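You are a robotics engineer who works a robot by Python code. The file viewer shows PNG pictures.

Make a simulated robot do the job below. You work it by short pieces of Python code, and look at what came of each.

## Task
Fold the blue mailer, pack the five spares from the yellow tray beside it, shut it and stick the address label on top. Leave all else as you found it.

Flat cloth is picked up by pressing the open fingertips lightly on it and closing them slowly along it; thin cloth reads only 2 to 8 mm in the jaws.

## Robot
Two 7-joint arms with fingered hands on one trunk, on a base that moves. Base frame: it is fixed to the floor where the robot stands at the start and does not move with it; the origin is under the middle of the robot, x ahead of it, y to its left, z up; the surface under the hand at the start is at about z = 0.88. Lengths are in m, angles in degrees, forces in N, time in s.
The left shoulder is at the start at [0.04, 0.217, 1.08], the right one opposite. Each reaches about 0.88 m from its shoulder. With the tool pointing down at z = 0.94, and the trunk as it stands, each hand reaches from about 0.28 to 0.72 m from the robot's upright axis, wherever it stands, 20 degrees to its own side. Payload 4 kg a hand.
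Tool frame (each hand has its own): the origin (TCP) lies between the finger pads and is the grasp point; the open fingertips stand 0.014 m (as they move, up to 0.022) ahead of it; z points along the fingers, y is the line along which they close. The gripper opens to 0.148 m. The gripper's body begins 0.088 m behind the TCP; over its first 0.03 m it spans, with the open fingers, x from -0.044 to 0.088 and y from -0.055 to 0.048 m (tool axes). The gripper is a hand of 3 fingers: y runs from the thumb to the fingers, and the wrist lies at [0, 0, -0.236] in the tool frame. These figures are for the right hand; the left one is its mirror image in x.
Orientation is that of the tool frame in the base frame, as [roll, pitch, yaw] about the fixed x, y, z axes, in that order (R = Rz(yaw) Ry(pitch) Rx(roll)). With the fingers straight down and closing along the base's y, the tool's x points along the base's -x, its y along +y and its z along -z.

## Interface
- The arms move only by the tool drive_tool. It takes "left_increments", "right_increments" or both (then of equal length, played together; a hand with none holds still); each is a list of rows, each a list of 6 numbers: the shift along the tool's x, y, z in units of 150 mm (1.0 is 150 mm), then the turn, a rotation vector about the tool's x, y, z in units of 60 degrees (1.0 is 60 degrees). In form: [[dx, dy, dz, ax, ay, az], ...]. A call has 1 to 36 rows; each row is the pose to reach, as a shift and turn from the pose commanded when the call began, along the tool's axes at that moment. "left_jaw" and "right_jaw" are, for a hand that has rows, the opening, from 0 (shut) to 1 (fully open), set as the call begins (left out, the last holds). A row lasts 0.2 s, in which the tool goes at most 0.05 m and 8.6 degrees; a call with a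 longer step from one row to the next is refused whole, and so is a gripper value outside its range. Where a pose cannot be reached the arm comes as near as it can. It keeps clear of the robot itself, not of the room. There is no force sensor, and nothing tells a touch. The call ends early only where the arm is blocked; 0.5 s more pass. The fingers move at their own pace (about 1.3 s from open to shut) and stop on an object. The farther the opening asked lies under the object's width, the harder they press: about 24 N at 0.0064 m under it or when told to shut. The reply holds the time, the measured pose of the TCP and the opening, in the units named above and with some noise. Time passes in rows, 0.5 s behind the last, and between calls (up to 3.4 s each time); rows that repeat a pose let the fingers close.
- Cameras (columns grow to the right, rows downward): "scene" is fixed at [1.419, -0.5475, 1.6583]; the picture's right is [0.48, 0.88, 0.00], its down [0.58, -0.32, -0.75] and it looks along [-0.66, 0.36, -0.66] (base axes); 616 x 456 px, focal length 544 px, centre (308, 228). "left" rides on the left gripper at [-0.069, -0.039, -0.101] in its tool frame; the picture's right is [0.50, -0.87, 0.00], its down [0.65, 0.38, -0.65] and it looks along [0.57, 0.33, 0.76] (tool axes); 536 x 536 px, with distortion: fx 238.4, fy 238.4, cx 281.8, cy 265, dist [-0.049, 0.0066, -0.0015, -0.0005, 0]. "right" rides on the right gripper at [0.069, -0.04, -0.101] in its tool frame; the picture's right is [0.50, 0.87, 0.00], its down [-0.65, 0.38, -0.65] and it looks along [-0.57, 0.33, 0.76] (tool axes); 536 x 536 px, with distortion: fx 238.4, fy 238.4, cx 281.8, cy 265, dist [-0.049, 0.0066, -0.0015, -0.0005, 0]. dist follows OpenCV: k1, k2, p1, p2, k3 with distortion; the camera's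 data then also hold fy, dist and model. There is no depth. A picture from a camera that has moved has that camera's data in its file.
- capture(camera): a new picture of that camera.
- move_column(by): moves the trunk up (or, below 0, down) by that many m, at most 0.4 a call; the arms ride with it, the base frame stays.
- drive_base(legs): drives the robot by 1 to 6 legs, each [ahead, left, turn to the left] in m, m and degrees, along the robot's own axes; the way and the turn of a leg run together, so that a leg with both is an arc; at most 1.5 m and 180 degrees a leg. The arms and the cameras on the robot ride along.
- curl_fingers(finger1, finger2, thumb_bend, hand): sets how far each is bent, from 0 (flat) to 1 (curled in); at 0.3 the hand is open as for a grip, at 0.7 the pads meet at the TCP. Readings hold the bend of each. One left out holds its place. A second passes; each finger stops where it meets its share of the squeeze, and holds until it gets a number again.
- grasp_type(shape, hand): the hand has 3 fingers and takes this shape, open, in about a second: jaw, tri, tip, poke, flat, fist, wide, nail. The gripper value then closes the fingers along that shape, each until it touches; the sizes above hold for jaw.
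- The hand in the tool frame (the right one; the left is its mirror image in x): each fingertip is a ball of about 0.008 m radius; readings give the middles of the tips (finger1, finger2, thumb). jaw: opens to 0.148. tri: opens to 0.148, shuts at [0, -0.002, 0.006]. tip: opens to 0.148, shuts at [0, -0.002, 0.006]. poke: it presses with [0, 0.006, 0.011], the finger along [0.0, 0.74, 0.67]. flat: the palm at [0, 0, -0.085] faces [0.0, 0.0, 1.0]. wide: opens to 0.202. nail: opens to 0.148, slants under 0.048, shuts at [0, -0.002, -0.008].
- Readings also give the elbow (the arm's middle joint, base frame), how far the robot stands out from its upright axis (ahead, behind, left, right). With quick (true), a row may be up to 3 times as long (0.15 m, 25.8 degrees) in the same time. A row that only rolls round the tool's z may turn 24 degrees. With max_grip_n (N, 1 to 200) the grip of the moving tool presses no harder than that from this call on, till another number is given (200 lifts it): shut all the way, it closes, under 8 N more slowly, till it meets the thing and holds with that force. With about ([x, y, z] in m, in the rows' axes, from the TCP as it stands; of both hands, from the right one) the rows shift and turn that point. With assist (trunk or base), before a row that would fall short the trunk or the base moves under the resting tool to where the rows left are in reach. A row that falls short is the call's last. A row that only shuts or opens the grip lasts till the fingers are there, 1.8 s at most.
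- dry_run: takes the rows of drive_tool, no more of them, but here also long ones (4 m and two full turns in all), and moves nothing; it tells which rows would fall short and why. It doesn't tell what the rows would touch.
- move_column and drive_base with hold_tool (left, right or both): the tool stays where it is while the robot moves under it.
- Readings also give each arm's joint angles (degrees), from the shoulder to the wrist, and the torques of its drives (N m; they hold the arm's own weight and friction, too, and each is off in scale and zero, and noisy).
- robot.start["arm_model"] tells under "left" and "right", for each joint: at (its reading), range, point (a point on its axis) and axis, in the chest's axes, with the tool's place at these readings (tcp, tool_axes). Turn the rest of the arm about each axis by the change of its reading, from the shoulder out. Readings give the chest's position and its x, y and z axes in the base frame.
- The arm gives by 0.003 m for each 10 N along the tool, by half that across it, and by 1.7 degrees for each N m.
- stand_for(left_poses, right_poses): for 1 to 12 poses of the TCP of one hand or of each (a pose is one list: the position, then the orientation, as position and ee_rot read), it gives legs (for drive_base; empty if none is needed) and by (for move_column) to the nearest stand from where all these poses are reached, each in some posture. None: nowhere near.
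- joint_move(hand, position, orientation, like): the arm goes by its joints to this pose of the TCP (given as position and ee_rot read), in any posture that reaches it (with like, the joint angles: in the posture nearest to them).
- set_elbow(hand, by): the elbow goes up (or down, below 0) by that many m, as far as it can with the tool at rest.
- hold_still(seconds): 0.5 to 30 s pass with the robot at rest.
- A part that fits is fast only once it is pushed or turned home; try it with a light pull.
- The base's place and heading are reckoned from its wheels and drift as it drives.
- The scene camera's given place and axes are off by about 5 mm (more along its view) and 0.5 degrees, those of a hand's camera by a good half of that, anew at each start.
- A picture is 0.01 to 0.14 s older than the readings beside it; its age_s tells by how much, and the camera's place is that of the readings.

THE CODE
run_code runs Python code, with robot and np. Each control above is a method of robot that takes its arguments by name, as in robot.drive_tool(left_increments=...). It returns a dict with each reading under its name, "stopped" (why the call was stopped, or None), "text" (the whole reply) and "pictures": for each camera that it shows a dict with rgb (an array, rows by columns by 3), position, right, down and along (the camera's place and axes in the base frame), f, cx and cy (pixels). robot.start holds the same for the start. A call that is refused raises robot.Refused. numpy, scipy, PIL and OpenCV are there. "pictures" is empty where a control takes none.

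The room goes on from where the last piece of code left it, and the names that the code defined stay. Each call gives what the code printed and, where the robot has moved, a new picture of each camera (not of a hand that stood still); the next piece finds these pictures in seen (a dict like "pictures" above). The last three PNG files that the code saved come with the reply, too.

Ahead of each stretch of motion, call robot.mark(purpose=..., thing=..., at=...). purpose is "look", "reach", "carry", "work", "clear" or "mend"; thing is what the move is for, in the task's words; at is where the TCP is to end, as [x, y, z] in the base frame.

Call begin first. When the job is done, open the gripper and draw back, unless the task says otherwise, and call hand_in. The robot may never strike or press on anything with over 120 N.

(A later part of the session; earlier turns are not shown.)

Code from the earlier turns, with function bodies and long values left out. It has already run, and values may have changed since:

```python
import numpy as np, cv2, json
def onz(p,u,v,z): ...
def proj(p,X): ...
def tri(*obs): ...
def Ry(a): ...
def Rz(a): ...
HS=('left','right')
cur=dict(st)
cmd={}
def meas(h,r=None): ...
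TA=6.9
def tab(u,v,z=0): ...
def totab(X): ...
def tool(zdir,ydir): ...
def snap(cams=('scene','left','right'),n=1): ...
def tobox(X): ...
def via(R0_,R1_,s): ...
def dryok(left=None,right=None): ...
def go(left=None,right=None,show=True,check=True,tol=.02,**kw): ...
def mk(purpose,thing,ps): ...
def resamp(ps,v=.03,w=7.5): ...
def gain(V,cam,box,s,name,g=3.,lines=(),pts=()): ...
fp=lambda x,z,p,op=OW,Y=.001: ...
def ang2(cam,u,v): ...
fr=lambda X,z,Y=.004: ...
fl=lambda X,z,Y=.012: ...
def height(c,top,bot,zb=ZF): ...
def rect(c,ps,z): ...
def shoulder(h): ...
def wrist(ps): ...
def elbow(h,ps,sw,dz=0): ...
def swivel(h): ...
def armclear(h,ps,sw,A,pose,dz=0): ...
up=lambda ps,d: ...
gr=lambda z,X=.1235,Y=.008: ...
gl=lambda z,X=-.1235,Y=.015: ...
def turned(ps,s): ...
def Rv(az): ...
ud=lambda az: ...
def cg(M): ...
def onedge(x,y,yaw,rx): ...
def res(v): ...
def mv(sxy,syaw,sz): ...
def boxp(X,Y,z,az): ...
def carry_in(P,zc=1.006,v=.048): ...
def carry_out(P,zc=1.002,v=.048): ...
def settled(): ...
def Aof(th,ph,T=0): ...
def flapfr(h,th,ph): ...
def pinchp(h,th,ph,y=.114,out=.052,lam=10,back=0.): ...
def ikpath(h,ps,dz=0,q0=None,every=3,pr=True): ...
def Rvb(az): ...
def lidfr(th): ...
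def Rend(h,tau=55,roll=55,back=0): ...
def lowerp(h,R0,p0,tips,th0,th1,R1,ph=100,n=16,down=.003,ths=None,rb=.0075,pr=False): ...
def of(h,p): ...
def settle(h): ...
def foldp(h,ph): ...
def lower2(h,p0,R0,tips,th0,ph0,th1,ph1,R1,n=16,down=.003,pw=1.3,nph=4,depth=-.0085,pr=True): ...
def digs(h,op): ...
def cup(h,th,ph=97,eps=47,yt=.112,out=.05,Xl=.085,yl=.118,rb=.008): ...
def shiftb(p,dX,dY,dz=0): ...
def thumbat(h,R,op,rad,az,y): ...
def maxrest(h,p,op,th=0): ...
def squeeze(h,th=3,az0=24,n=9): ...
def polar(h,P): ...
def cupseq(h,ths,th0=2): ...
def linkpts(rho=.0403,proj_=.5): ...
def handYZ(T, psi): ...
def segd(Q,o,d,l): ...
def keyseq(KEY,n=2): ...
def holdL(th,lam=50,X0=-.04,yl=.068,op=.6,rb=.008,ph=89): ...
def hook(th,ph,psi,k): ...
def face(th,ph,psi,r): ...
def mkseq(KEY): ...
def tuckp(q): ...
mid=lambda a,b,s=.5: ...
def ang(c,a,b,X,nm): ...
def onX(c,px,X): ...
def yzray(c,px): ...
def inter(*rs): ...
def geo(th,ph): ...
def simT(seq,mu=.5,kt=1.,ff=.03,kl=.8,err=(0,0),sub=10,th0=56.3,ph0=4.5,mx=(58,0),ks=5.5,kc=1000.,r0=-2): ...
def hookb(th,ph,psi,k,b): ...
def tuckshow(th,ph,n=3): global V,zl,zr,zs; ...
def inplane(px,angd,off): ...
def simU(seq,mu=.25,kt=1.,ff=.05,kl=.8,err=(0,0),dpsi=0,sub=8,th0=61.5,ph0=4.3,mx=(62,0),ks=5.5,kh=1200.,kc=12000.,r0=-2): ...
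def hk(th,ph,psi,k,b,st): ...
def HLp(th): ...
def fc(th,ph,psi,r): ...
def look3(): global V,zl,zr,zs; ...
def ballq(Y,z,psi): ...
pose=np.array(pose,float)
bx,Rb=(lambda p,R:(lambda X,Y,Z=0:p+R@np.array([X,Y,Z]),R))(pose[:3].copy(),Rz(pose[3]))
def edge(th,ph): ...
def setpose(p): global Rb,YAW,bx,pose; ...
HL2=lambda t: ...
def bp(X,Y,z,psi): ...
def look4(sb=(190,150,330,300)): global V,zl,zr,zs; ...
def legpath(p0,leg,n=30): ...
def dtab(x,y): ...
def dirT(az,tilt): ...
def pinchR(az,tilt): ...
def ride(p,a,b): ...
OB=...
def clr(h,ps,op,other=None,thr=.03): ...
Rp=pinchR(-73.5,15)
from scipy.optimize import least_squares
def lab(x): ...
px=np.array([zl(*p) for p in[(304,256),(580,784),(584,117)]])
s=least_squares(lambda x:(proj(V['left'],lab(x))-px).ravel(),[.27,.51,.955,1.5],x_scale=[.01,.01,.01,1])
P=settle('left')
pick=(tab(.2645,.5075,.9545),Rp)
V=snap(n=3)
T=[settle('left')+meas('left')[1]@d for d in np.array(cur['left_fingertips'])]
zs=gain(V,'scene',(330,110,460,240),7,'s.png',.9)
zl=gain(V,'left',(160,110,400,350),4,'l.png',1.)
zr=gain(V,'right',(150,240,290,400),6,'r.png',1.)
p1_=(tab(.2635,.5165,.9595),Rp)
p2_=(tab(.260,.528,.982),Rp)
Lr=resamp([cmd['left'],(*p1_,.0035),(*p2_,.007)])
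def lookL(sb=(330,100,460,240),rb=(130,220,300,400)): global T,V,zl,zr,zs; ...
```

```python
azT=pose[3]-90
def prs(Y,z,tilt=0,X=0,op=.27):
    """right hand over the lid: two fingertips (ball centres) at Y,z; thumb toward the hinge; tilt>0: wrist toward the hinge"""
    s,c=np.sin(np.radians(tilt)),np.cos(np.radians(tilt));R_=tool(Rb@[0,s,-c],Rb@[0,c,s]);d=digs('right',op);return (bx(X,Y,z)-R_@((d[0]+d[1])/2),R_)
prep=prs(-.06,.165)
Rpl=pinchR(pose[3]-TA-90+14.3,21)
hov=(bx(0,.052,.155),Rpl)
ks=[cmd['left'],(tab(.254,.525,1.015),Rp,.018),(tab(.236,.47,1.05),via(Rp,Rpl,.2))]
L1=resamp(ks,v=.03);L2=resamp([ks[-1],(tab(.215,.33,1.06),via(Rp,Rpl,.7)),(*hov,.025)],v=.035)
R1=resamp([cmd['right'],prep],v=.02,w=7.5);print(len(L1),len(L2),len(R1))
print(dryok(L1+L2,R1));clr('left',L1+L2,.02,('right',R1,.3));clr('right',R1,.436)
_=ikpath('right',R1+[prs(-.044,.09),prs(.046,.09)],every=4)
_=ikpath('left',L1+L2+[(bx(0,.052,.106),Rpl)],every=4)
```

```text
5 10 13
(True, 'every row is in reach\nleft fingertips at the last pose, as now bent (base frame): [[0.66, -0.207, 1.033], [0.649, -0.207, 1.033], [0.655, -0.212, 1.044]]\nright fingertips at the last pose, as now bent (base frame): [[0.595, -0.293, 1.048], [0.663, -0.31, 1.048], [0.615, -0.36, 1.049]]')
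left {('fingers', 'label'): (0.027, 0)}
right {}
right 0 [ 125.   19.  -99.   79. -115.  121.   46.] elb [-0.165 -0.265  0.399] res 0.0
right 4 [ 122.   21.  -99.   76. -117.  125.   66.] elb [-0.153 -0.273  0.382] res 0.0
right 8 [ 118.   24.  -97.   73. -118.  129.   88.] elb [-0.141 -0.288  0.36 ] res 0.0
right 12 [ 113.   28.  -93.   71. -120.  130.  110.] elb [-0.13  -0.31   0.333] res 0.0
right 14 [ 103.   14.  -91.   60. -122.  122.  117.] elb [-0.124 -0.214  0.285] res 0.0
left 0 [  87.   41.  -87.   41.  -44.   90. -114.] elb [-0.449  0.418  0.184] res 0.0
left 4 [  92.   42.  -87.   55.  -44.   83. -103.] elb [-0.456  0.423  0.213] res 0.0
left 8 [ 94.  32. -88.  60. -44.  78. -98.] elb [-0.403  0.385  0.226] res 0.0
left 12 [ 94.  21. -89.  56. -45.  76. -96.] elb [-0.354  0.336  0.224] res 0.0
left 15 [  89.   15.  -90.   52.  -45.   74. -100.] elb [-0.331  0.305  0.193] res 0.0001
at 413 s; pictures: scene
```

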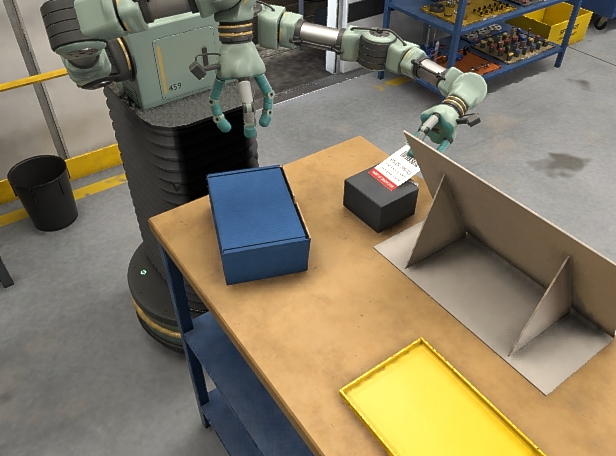

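```python
mk('carry','address label',hov)
go(L1,R1[:5],right_jaw=.27)
lookL((290,70,460,230),(100,130,380,400))
```

```text
left [0.6535 0.0622 1.0499] [-106.0, 0.1, -161.7] err mm [ 2.7 -1.7 -0.1] deg [0.2 0.6 0.1] gap 0.0016 bend [0.71, 0.71, 0.69] 
   q [91.9, 42.5, -86.1, 55.0, -44.8, 83.7, -103.2] tau [19.8, 0.79, 5.55, -0.79, 0.62, 0.27, -0.01] elb [0.2991, 0.2616, 1.0982]
right [ 0.607  -0.2675  1.0961] [-169.8, 3.4, -138.0] err mm [-1.8  4.1  2.3] deg [ 0.2 -0.2  0.2] gap 0.0394 bend [0.59, 0.59, 0.59] 
   q [122.2, 20.6, -98.5, 77.2, -116.5, 125.2, 68.1] tau [13.51, -0.12, 6.09, -1.66, 0.02, -0.22, -0.04] elb [0.427, -0.4831, 1.2678]
t 414.9 chest [0.0471, -0.2219, 1.083]
[0.238  0.4696 1.0497] [array([0.2438, 0.4666, 1.0452]), array([0.2332, 0.4636, 1.0457]), array([0.2399, 0.4611, 1.0567])] [[-0.005, 0.0032, 0.0052], [0.0059, 0.0024, 0.0058], [-0.0002, -0.0092, 0.0064]]
at 415 s; pictures: scene, right, left, s.png, l.png, r.png
```

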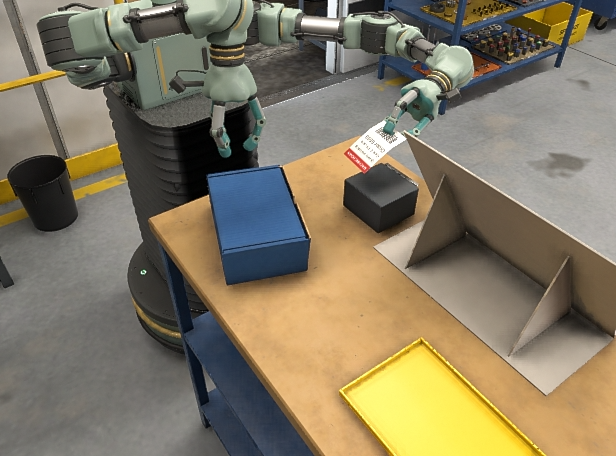

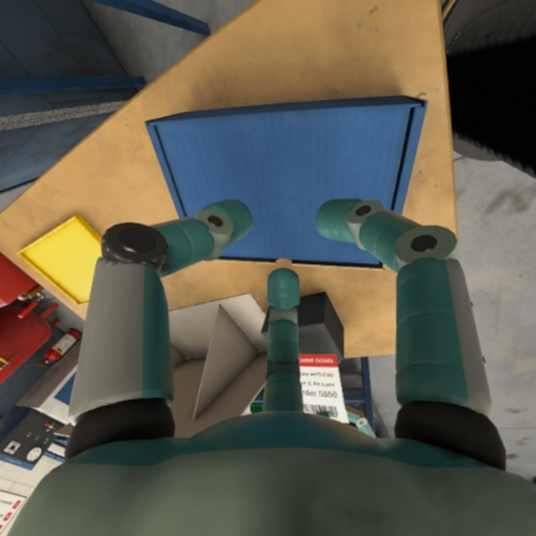

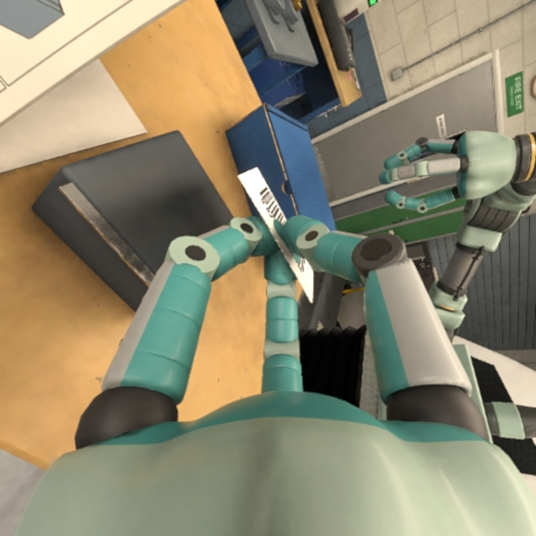

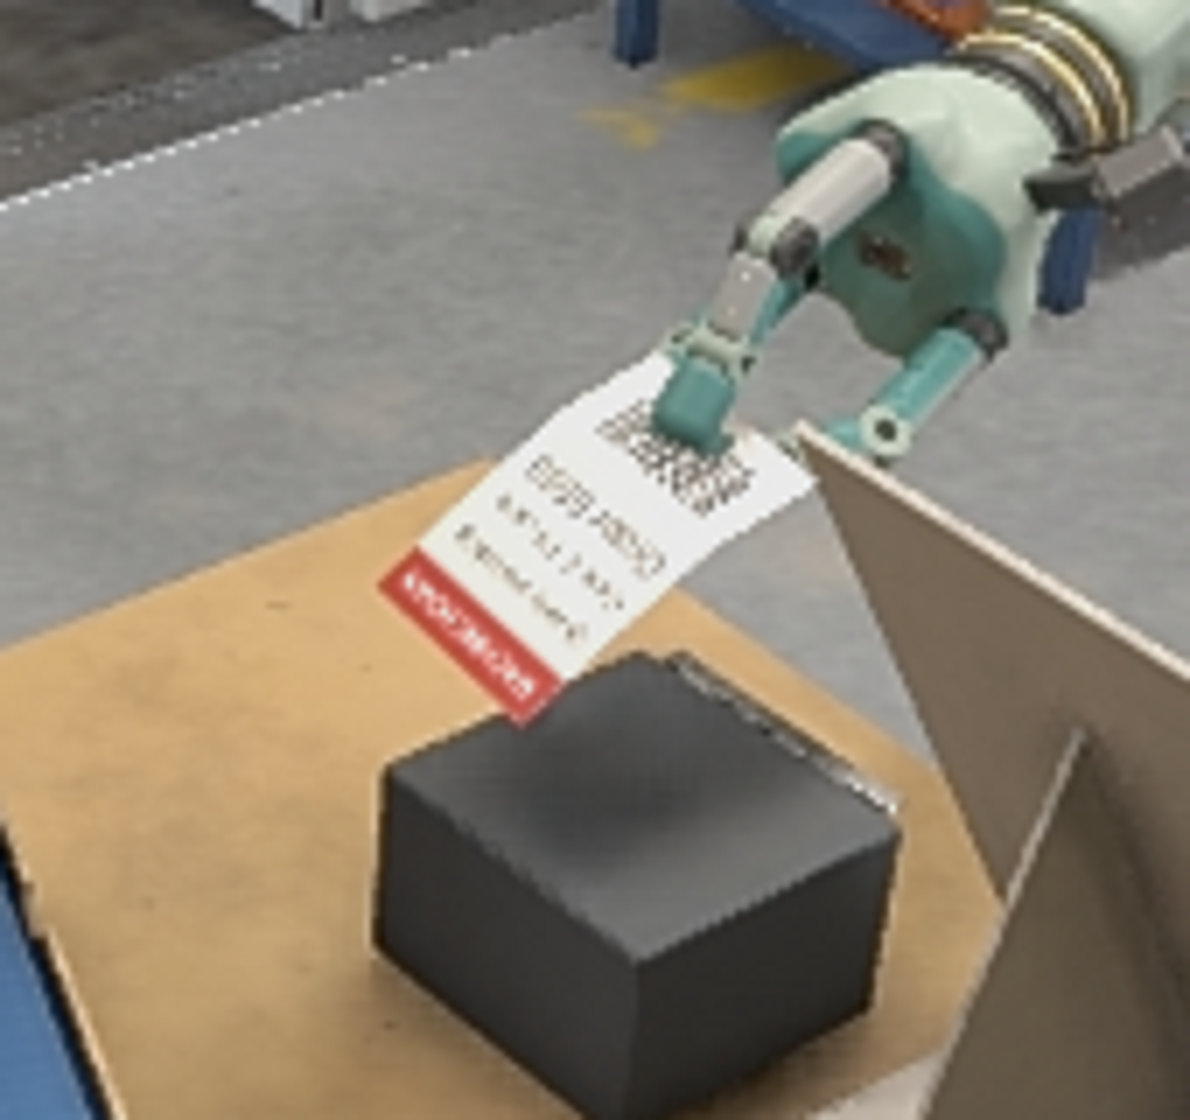

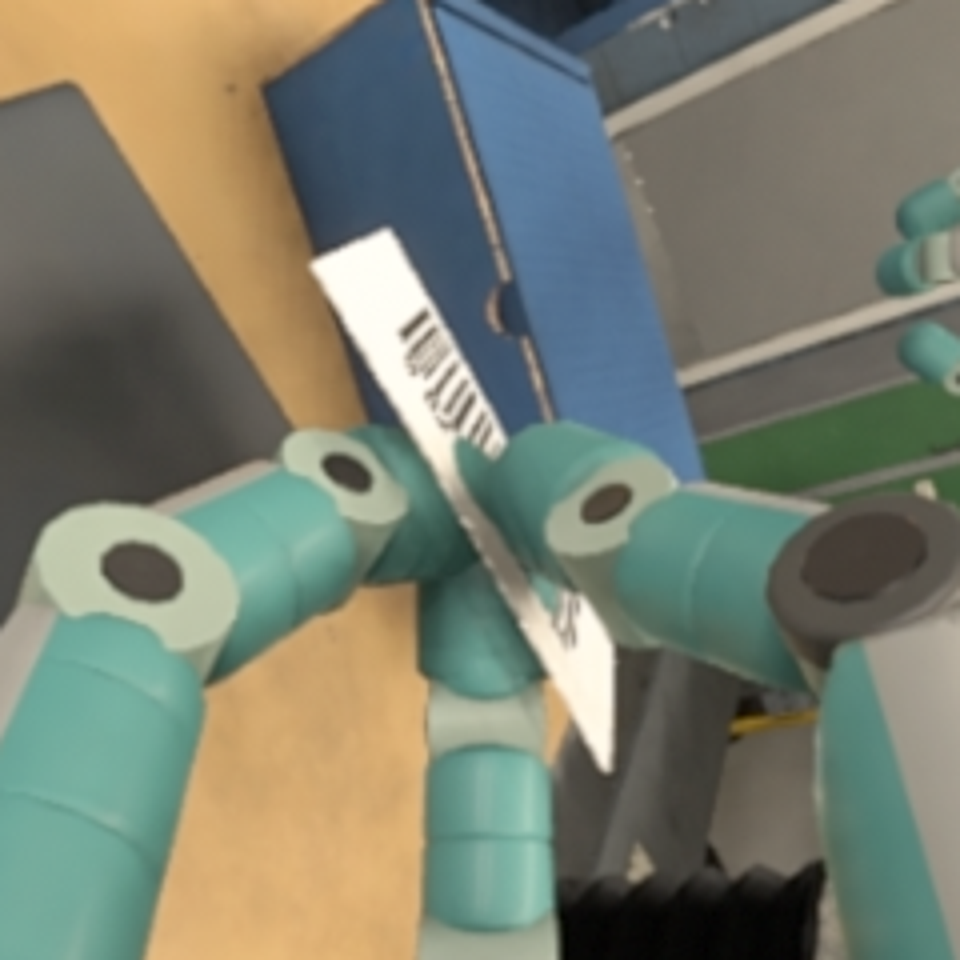

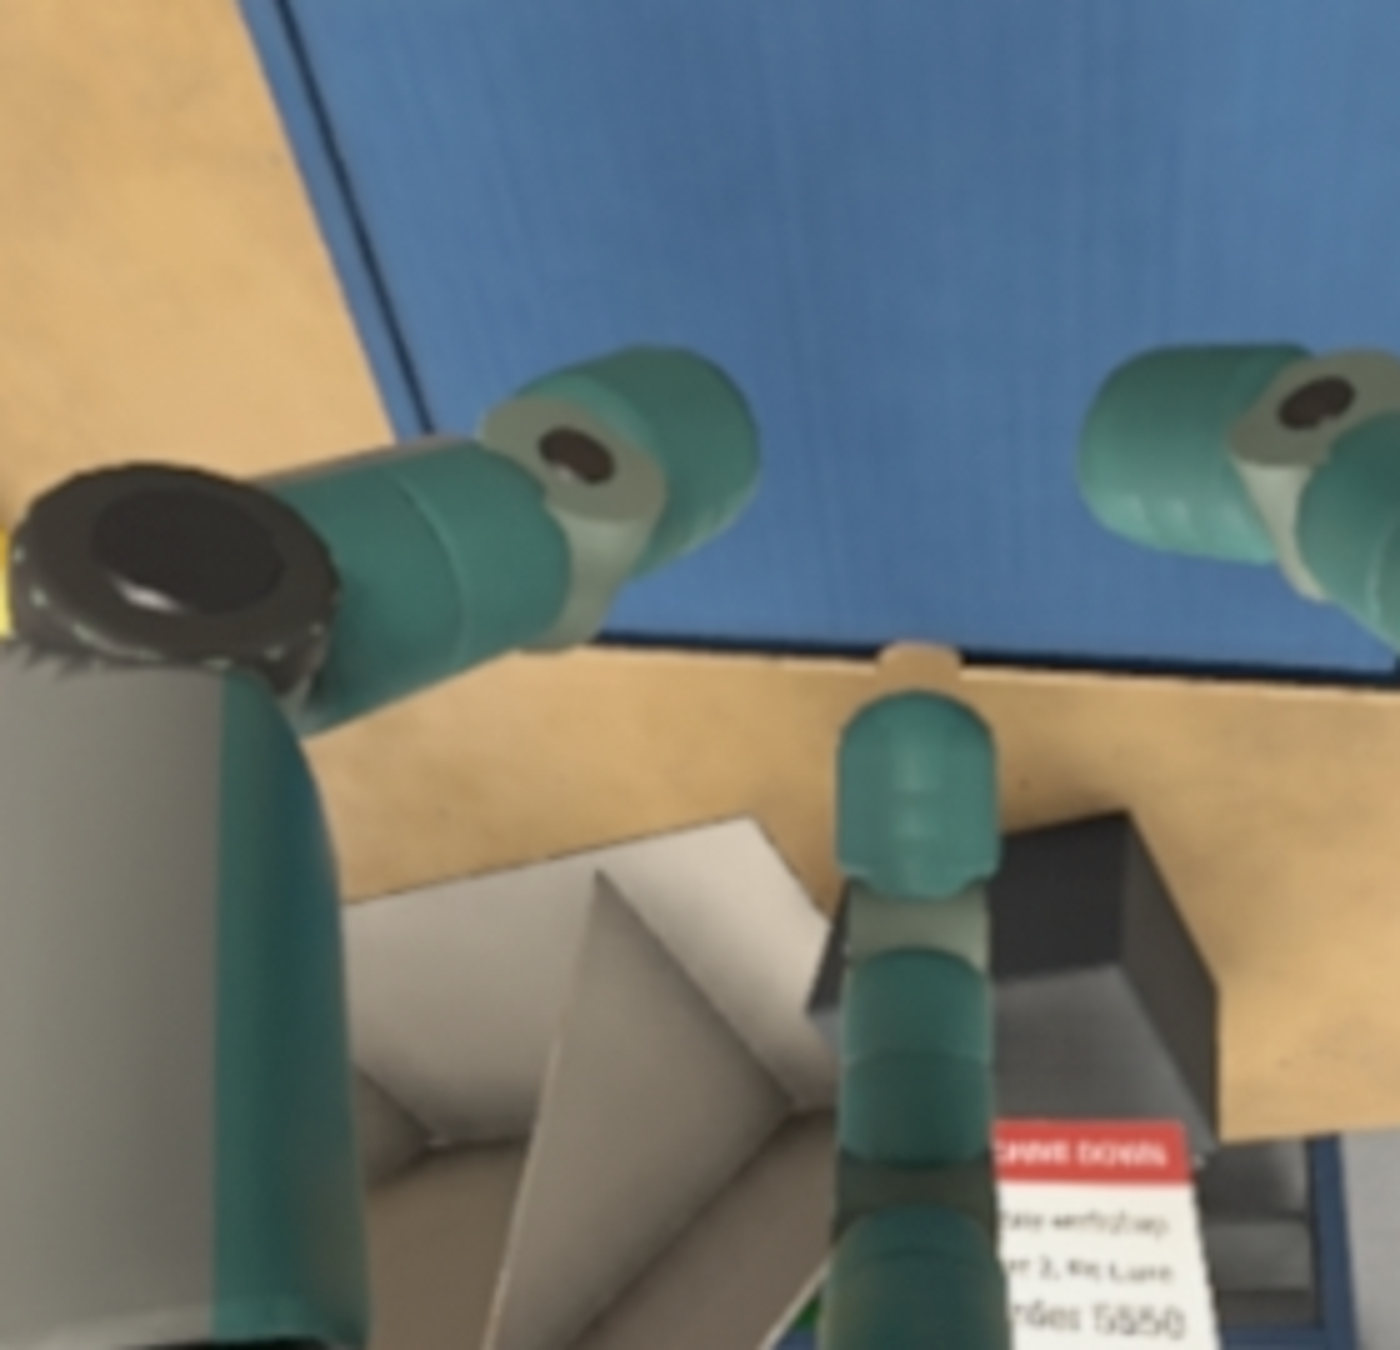

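```python
Pm=(settle('left'),meas('left')[1])
C={}
for k,a,b in [('free+',(817,483),(311,265)),('h+',(712,552),(388,229)),('free-',(665,349),(608,773)),('h-',(558,408),(613,650))]:
    X,e=tri((V['scene'],*zs(*a)),(V['left'],*zl(*b)));C[k]=X;print(k,totab(X),np.round(e,4),(Pm[1].T@(X-Pm[0])).round(4))
X,e=tri((V['scene'],*zs(378,585)),(V['right'],*zr(1183,1124)));print('red-',totab(X),e,(Pm[1].T@(X-Pm[0])).round(4))
def lab2(x):
    R_=Rz(TA+x[3])@Ry(x[4]);c=tab(x[0],x[1],x[2]);t1,t2=np.radians(x[5:7]);h=-x[7]*np.array([0,np.cos(t1),np.sin(t1)]);e=h-(.114-x[7])*np.array([0,np.cos(t2),np.sin(t2)]);w=np.array([.03775,0,0])
    return np.array([c+R_@q for q in(w,h+w,e+w,-w,h-w,e-w)])
ps=np.array([zs(*p) for p in[(817,483),(712,552),(523,724),(665,349),(558,408),(378,585)]]);pl=np.array([zl(*p) for p in[(311,265),(388,229),(608,773),(613,650)]]);pr_=np.array(zr(1183,1124))
s=least_squares(lambda x:np.r_[(proj(V['scene'],lab2(x))-ps).ravel(),.5*(proj(V['left'],lab2(x)[[0,1,3,4]])-pl).ravel(),.5*(proj(V['right'],lab2(x)[[5]])-pr_).ravel()],[.24,.48,1.05,-3,0,16,42,.04],x_scale=[.01,.01,.01,1,1,1,1,.01]);print(s.x.round(4),np.abs(s.fun).max())
LT_=np.array([Pm[1].T@(X-Pm[0]) for X in lab2(s.x)]);print(LT_.round(4))
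zt=.8826+.086
print([tobox(onz(V['right'],*p,zt)).round(4) for p in[(146,123),(425,101),(386,267)]], 'lid front',[tobox(onz(V['right'],*zr(*p),zt-.002)).round(4) for p in[(610,630),(1390,672)]],'notch',[tobox(onz(V['right'],*zr(*p),zt-.004)).round(4) for p in[(880,670),(962,675)]])
```

```text
free+ [0.2801 0.4728 1.0504] [0.0013 0.0013] [-0.0418 -0.002   0.0048]
h+ [0.2779 0.4348 1.04  ] [0.001 0.001] [-0.0322 -0.0023  0.043 ]
free- [0.2048 0.4791 1.0566] [0.0007 0.0007] [ 0.0307 -0.0023 -0.0172]
h- [0.2001 0.442  1.0461] [0.0012 0.0012] [ 0.0427 -0.0021  0.0198]
red- [0.1952 0.3788 1.0062] [0.0005078443070157697, 0.0005078443070155837] [0.06   0.0194 0.0894]
[ 0.2433  0.4766  1.0534 -4.2243  4.489  15.1534 32.5701  0.039 ] 1.1896750920237338
[[-0.0427 -0.0019  0.004 ]
 [-0.0318 -0.0021  0.0414]
 [-0.0117  0.02    0.1102]
 [ 0.0297 -0.0021 -0.0172]
 [ 0.0407 -0.0023  0.0203]
 [ 0.0608  0.0198  0.089 ]]
[array([ 0.1199, -0.0753,  0.086 ]), array([-0.1217, -0.0766,  0.086 ]), array([-0.1207,  0.0823,  0.086 ])] lid front [array([0.0804, 0.079 , 0.084 ]), array([-0.1113,  0.0801,  0.084 ])] notch [array([0.01  , 0.0889, 0.082 ]), array([-0.011 ,  0.0891,  0.082 ])]
at 415 s; pictures: none, as the robot has not moved
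```

```python
exl=LT_[0]-LT_[3];exl[1]=0;exl/=np.linalg.norm(exl);all_=np.array([exl[2],0,-exl[0]]);nl=np.array([0,-1.,0]);HC=(LT_[1]+LT_[4])/2
ZL=.0855;YF=-.055
def lay(t1,t2,dz=0,dY=0):
    c,s=np.cos(np.radians(t1)),np.sin(np.radians(t1))
    R_=Rb@np.stack([[1,0,0],[0,-c,-s],[0,-s,c]],1)@np.stack([exl,all_,nl],1).T
    Hh_=bx(0,YF+dY+.075*np.cos(np.radians(t2)),ZL+dz+.075*np.sin(np.radians(t2)))
    return (Hh_-R_@HC-OFFL,R_)
OFFL=np.array([.002,-.001,0])
hov=lay(15,32.5,.014,.002)
L2=resamp([cmd['left'],(tab(.215,.33,1.055),via(cmd['left'][1],hov[1],.65)),(*lay(15,32.5,.026,.025),.03),(*hov,.014)],v=.035)
prep=prs(-.055,.165,op=.24)
R2=resamp([cmd['right'],prep],v=.02,w=7)
LD=[lay(15,32.5),lay(18,26),lay(22,20),lay(26,14.5),lay(30,9.5),lay(33,5.5),lay(35,2.5)]
print(len(L2),len(R2),dryok(L2+LD,R2));OB['box']=(bx(0,.003,.042),Rb,np.array([.128,.086,.0425]));del OB['label']
clr('left',L2+LD,.02,('right',R2,.24),thr=.025)
clr('left',[LD[-1]],.15,('right',prs(-.007,.091,op=.24),.24))
print([tobox(p[0]).round(4) for p in LD])
```

```text
10 9 (True, 'every row is in reach\nleft fingertips at the last pose, as now bent (base frame): [[0.653, -0.209, 0.983], [0.642, -0.209, 0.981], [0.647, -0.217, 0.992]]\nright fingertips at the last pose, as now bent (base frame): [[0.606, -0.296, 1.048], [0.652, -0.307, 1.048], [0.619, -0.342, 1.048]]')
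left {('fingers', 'box'): (0.0022, 16), ('thumb', 'box'): (0.0151, 16)}
left {('thumb', 'box'): (0.023, 0), ('thumb', 'other-fingers'): (0.0243, 0), ('thumb', 'other-body'): (0.0277, 0), ('fingers', 'box'): (-0.0031, 0)}
[array([-0.0066,  0.0391,  0.1317]), array([-0.0066,  0.0429,  0.1258]), array([-0.0066,  0.0454,  0.1207]), array([-0.0066,  0.0468,  0.1158]), array([-0.0066,  0.0473,  0.1114]), array([-0.0066,  0.0472,  0.1077]), array([-0.0066,  0.047 ,  0.1047])]
at 415 s; pictures: scene
```

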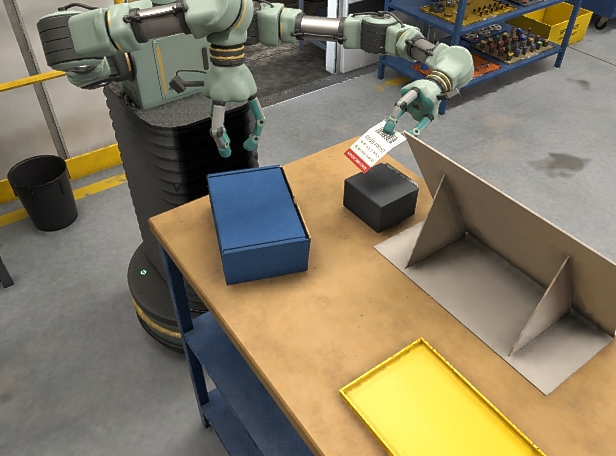

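```python
mk('carry','address label',hov)
go(L2,R2,right_jaw=.24)
def lookB():
    global V,zs,zl,zr,T
    V=snap(n=3)
    for h in HS: print(h,'err',(tobox(settle(h))-tobox(cmd[h][0])).round(4),[tobox(settle(h)+meas(h)[1]@d).round(4) for d in np.array(cur[h+'_fingertips'])])
    zs=gain(V,'scene',(195,140,335,290),7,'s.png',.9);zl=gain(V,'left',(140,60,440,350),3,'l.png',1.);zr=gain(V,'right',(100,100,460,400),3,'r.png',1.)
lookB()
```

```text
left [ 0.6461 -0.2132  1.0291] [-104.3, 4.0, -178.2] err mm [-0.3 -1.6  0.8] deg [ 0.2  0.4 -0.1] gap 0.0016 bend [0.71, 0.71, 0.69] 
   q [87.9, 19.7, -84.4, 63.0, -41.8, 64.9, -97.6] tau [21.54, 1.75, 6.86, -0.17, 0.63, 0.1, 0.05] elb [0.3821, 0.1422, 1.0763]
right [ 0.626  -0.3161  1.0552] [179.9, -0.3, 166.1] err mm [-1.2  3.   1.6] deg [-0.1  0.3  0.3] gap 0.0351 bend [0.61, 0.61, 0.61] 
   q [113.8, 27.1, -93.5, 72.1, -118.7, 129.8, 112.5] tau [13.47, -0.9, 6.38, -0.42, 0.15, -0.06, 0.06] elb [0.4445, -0.5187, 1.2184]
t 418.1 chest [0.0481, -0.2234, 1.0858]
left err [-0.0009 -0.0026  0.0004] [array([-0.0013,  0.0358,  0.1421]), array([-0.0116,  0.0321,  0.1419]), array([-0.0055,  0.0302,  0.1534])]
right err [-0.0012  0.0037  0.0014] [array([-0.0229, -0.0511,  0.1669]), array([ 0.0207, -0.0521,  0.1667]), array([-0.0012, -0.0885,  0.1663])]
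at 418 s; pictures: scene, right, left, s.png, l.png, r.png
```

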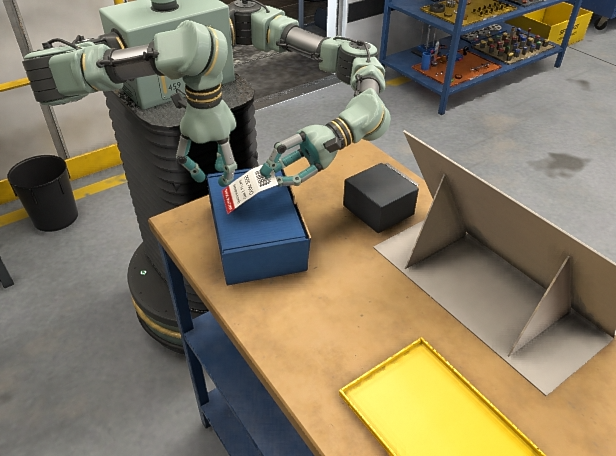

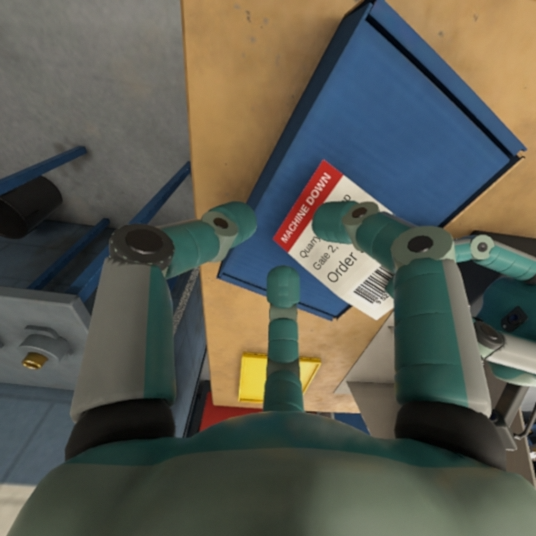

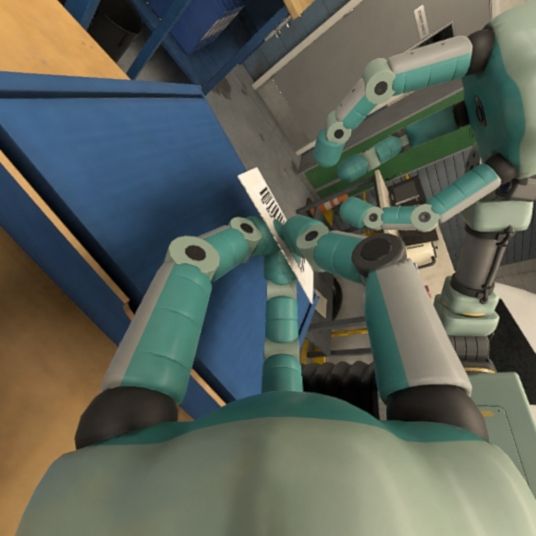

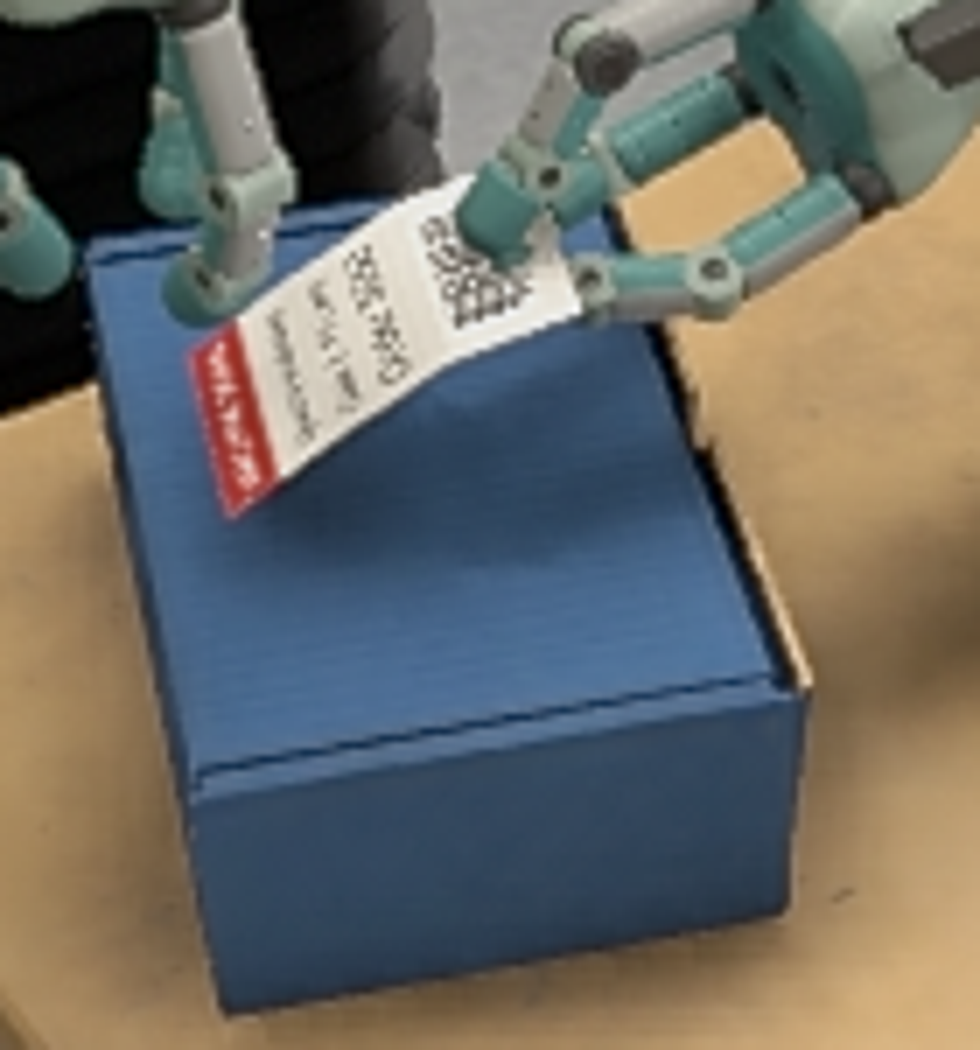

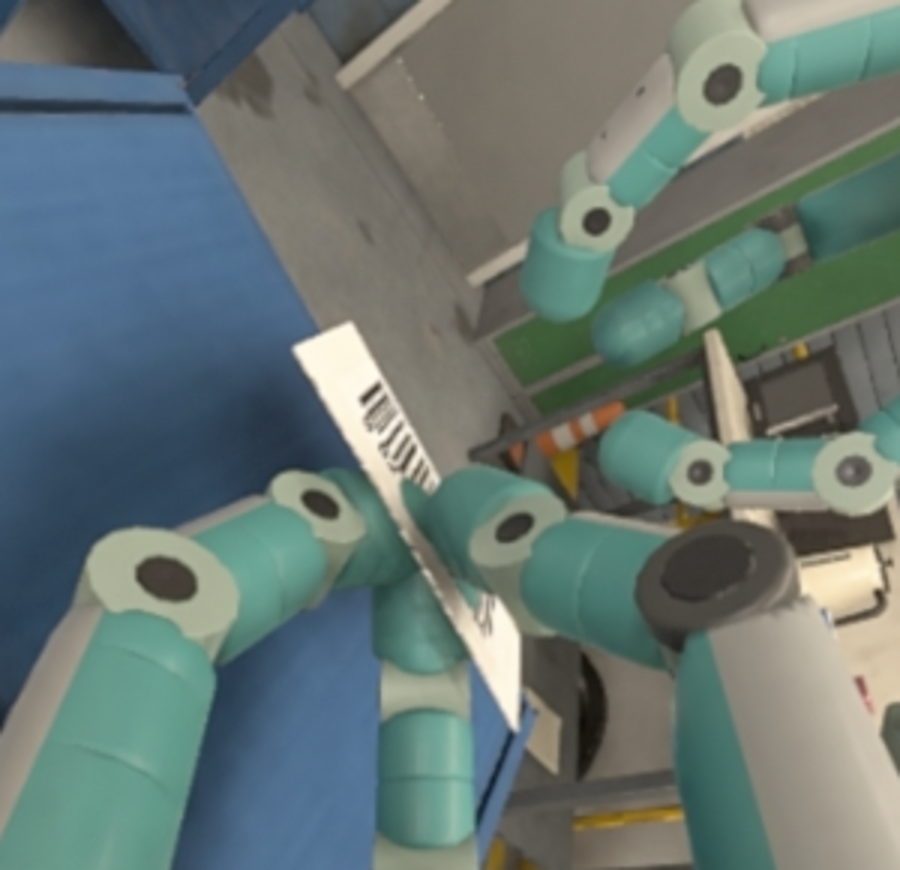

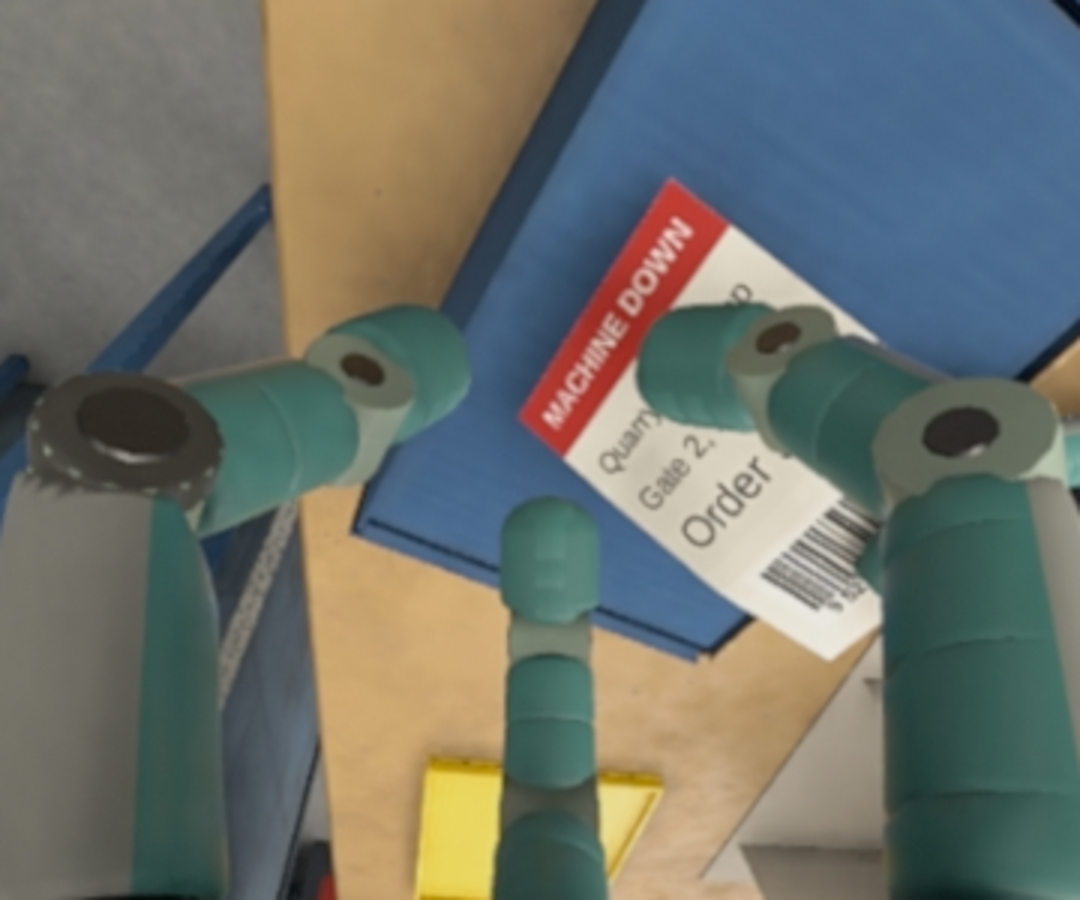

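```python
for k,a,b in [('red-',zs(188,349),zr(673,178)),('red+',zs(230,519),zr(520,418)),('free+',zs(583,312),zr(830,659)),('lid+x-y',zs(198,773),zr(372,516)),('lid+x+y',zs(770,676),zr(710,648)),('lid-x-y',zs(92,266),(364,18)),('spine+x-y',zs(193,802),zr(354,534))]:
    X,e=tri((V['scene'],*a),(V['right'],*b));print(k,tobox(X).round(4),np.round(e,4))
print([tobox(onz(V['right'],*p,.8826+.0855)).round(4) for p in[(364,18),(511,158),zr(372,516),zr(710,648)]])
```

```text
red- [-0.0392 -0.0541  0.1052] [0.0019 0.0019]
red+ [ 0.036  -0.0533  0.1036] [0.0027 0.0027]
free+ [0.0335 0.0453 0.1532] [0.0016 0.0016]
lid+x-y [ 0.1113 -0.0743  0.0837] [0.0037 0.0037]
lid+x+y [0.1114 0.078  0.0838] [0.0035 0.0035]
lid-x-y [-0.1103 -0.0743  0.087 ] [0.0018 0.0018]
spine+x-y [ 0.1224 -0.0771  0.0844] [0.0038 0.0038]
[array([-0.1108, -0.0723,  0.0855]), array([-0.112 ,  0.0792,  0.0855]), array([ 0.1099, -0.0708,  0.0855]), array([0.1106, 0.0809, 0.0855])]
at 418 s; pictures: none, as the robot has not moved
```

```python
LD=[lay(15,30,.006,.002),lay(15,29,0,.002),lay(18,24,0,.002),lay(22,18.5,0,.002),lay(26,13.5,0,.002),lay(30,9,0,.002),lay(33,5.5,0,.002),lay(35,2.5,0,.002)]
OFFR=np.array([.0005,-.003,0])
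def prs2(Y,z,**k): p=prs(Y,z,op=.24,**k);return (p[0]+OFFR,p[1])
r1=prs2(-.006,.108)
R3=[mid(cmd['right'],r1,(i+1)/8) for i in range(8)]
mk('carry','address label',LD[-1])
go(LD,R3)
lookB()
```

```text
left [ 0.6474 -0.2045  0.987 ] [-123.6, 9.1, 179.4] err mm [-0.8 -0.5 -0.3] deg [0.4 0.5 0.1] gap 0.0015 bend [0.71, 0.71, 0.69] 
   q [95.7, 18.5, -94.7, 65.4, -53.0, 64.0, -91.6] tau [20.69, 1.91, 6.59, -0.78, 0.31, -0.14, 0.02] elb [0.3831, 0.1372, 1.1176]
right [ 0.6383 -0.2692  0.9967] [179.9, -0.3, 166.1] err mm [-0.9  5.2  0.1] deg [-0.1  0.3  0.3] gap 0.0351 bend [0.61, 0.61, 0.61] 
   q [106.3, 22.2, -91.3, 70.5, -120.3, 123.6, 119.2] tau [14.63, 1.29, 6.82, -0.32, 0.13, 0.01, -0.04] elb [0.4615, -0.4873, 1.1867]
t 421.1 chest [0.0483, -0.2234, 1.0858]
left err [-0.0016 -0.0012 -0.0012] [array([-0.0014,  0.0466,  0.1001]), array([-0.0122,  0.0432,  0.0974]), array([-0.0062,  0.0375,  0.1076])]
right err [-0.0023  0.0046  0.0005] [array([-0.0227, -0.0041,  0.109 ]), array([ 0.0208, -0.005 ,  0.1088]), array([-0.0011, -0.0415,  0.1084])]
at 421 s; pictures: scene, right, left, s.png, l.png, r.png
```

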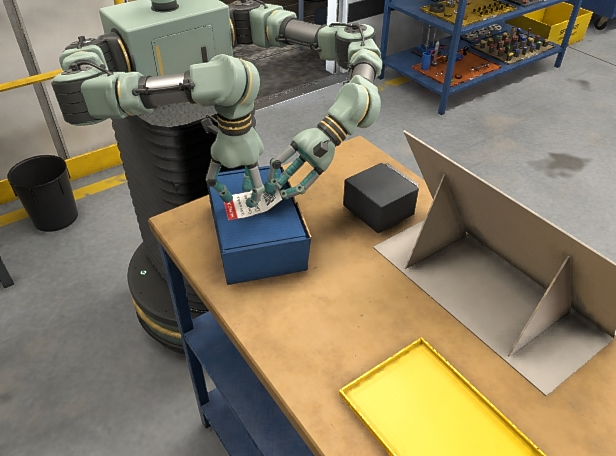

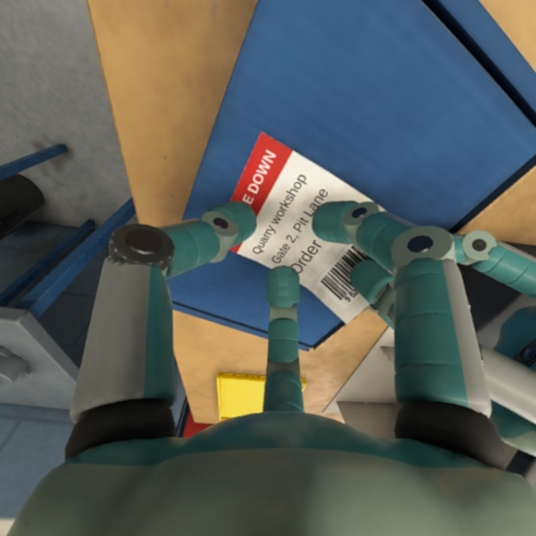

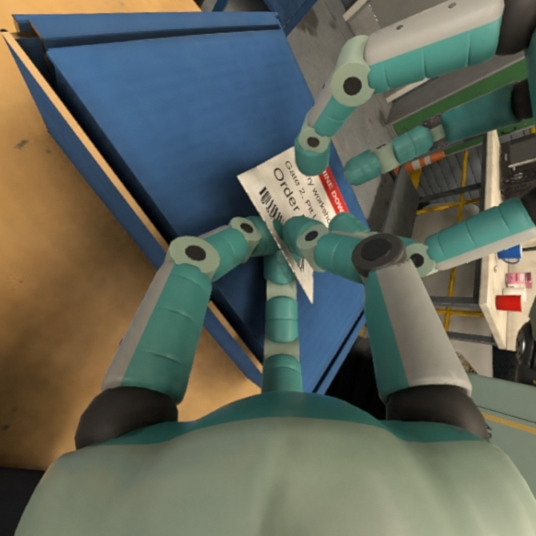

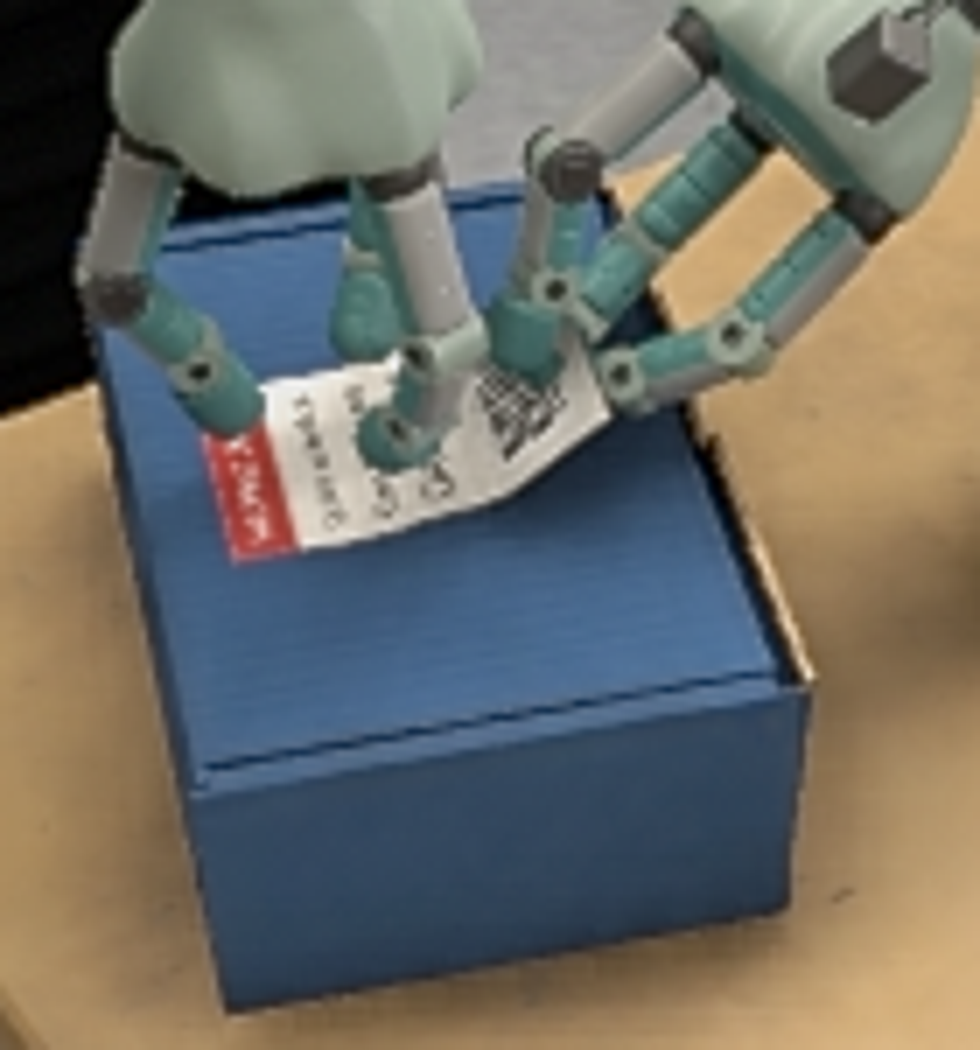

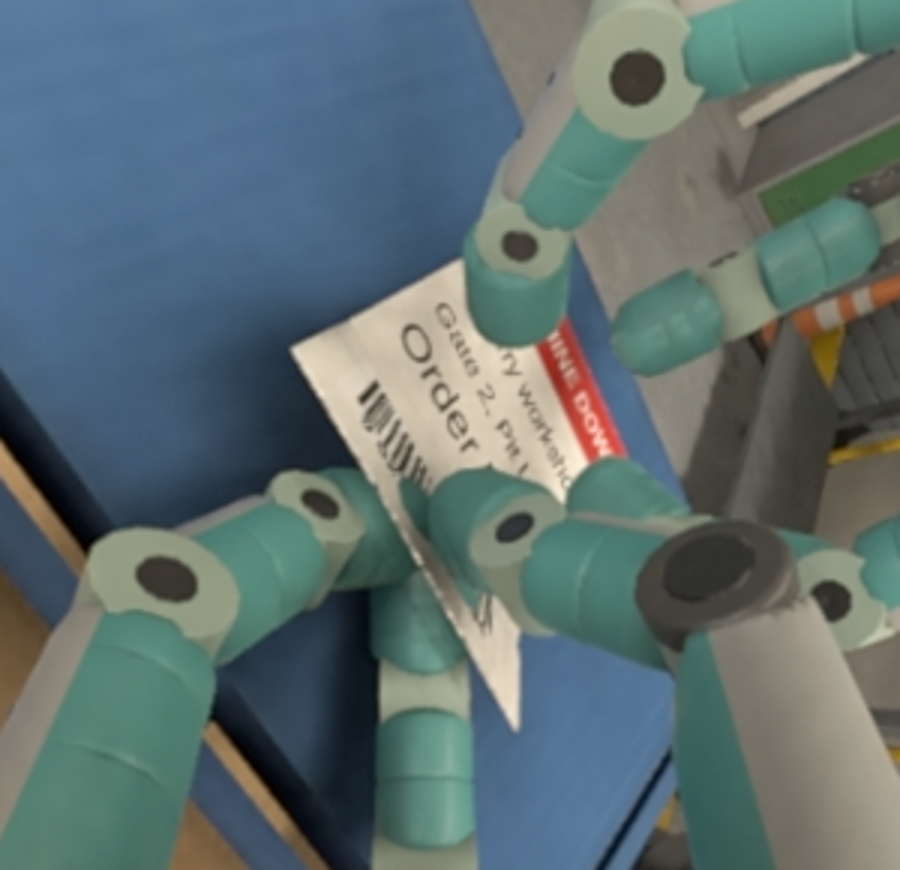

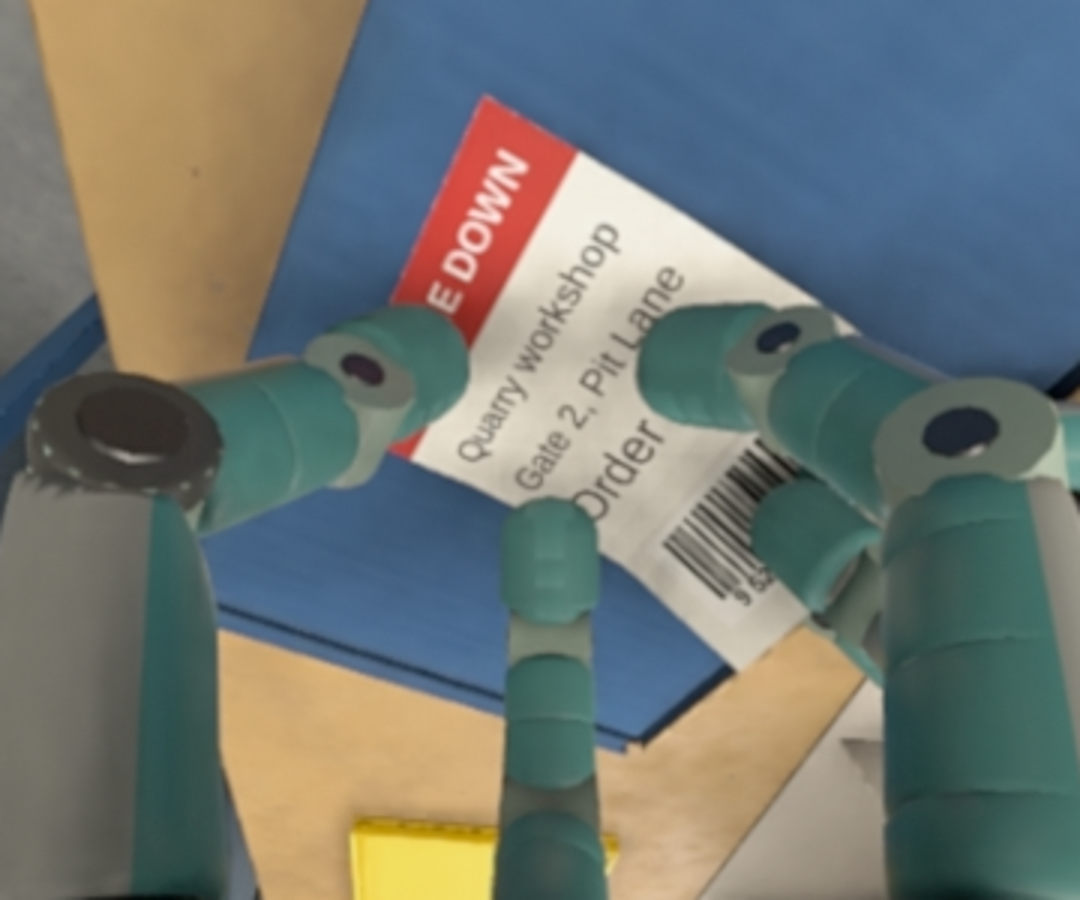

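```python
R4=[prs2(-.007,z) for z in(.101,.096,.093,.0905)]
l0=cmd['left'];L4=[shiftb(l0,0,-.0015*s,-.0008*s) for s in(.3,.6,1,1)]
mk('work','address label',R4[-1])
go(L4,R4)
lookB()
```

```text
left [ 0.6473 -0.206   0.9846] [-123.7, 9.0, 179.3] err mm [-0.6 -0.6 -1.9] deg [0.3 0.6 0.1] gap 0.0014 bend [0.71, 0.71, 0.69] 
   q [95.6, 18.3, -94.7, 65.4, -53.1, 63.8, -91.5] tau [21.26, 0.33, 7.58, -1.03, 0.69, -0.17, 0.03] elb [0.3852, 0.1345, 1.1187]
right [ 0.6371 -0.2703  0.9818] [179.8, -0.2, 166.1] err mm [-1.8  5.1  2.7] deg [-0.2  0.2  0.3] gap 0.035 bend [0.61, 0.61, 0.61] 
   q [104.6, 22.8, -90.7, 72.2, -120.7, 122.1, 120.9] tau [13.21, 1.23, 5.42, -0.61, 0.01, -0.14, 0.06] elb [0.4676, -0.4912, 1.1737]
t 422.2 chest [0.048, -0.2232, 1.0858]
left err [-0.0015  0.0001  0.0008] [array([-0.0013,  0.0464,  0.1013]), array([-0.0117,  0.0438,  0.0991]), array([-0.0061,  0.0372,  0.1088])]
right err [-0.0011  0.0048  0.0036] [array([-0.0216, -0.0049,  0.0946]), array([ 0.022 , -0.0058,  0.0945]), array([ 0.0001, -0.0423,  0.0939])]
at 422 s; pictures: scene, right, s.png, l.png, r.png
```

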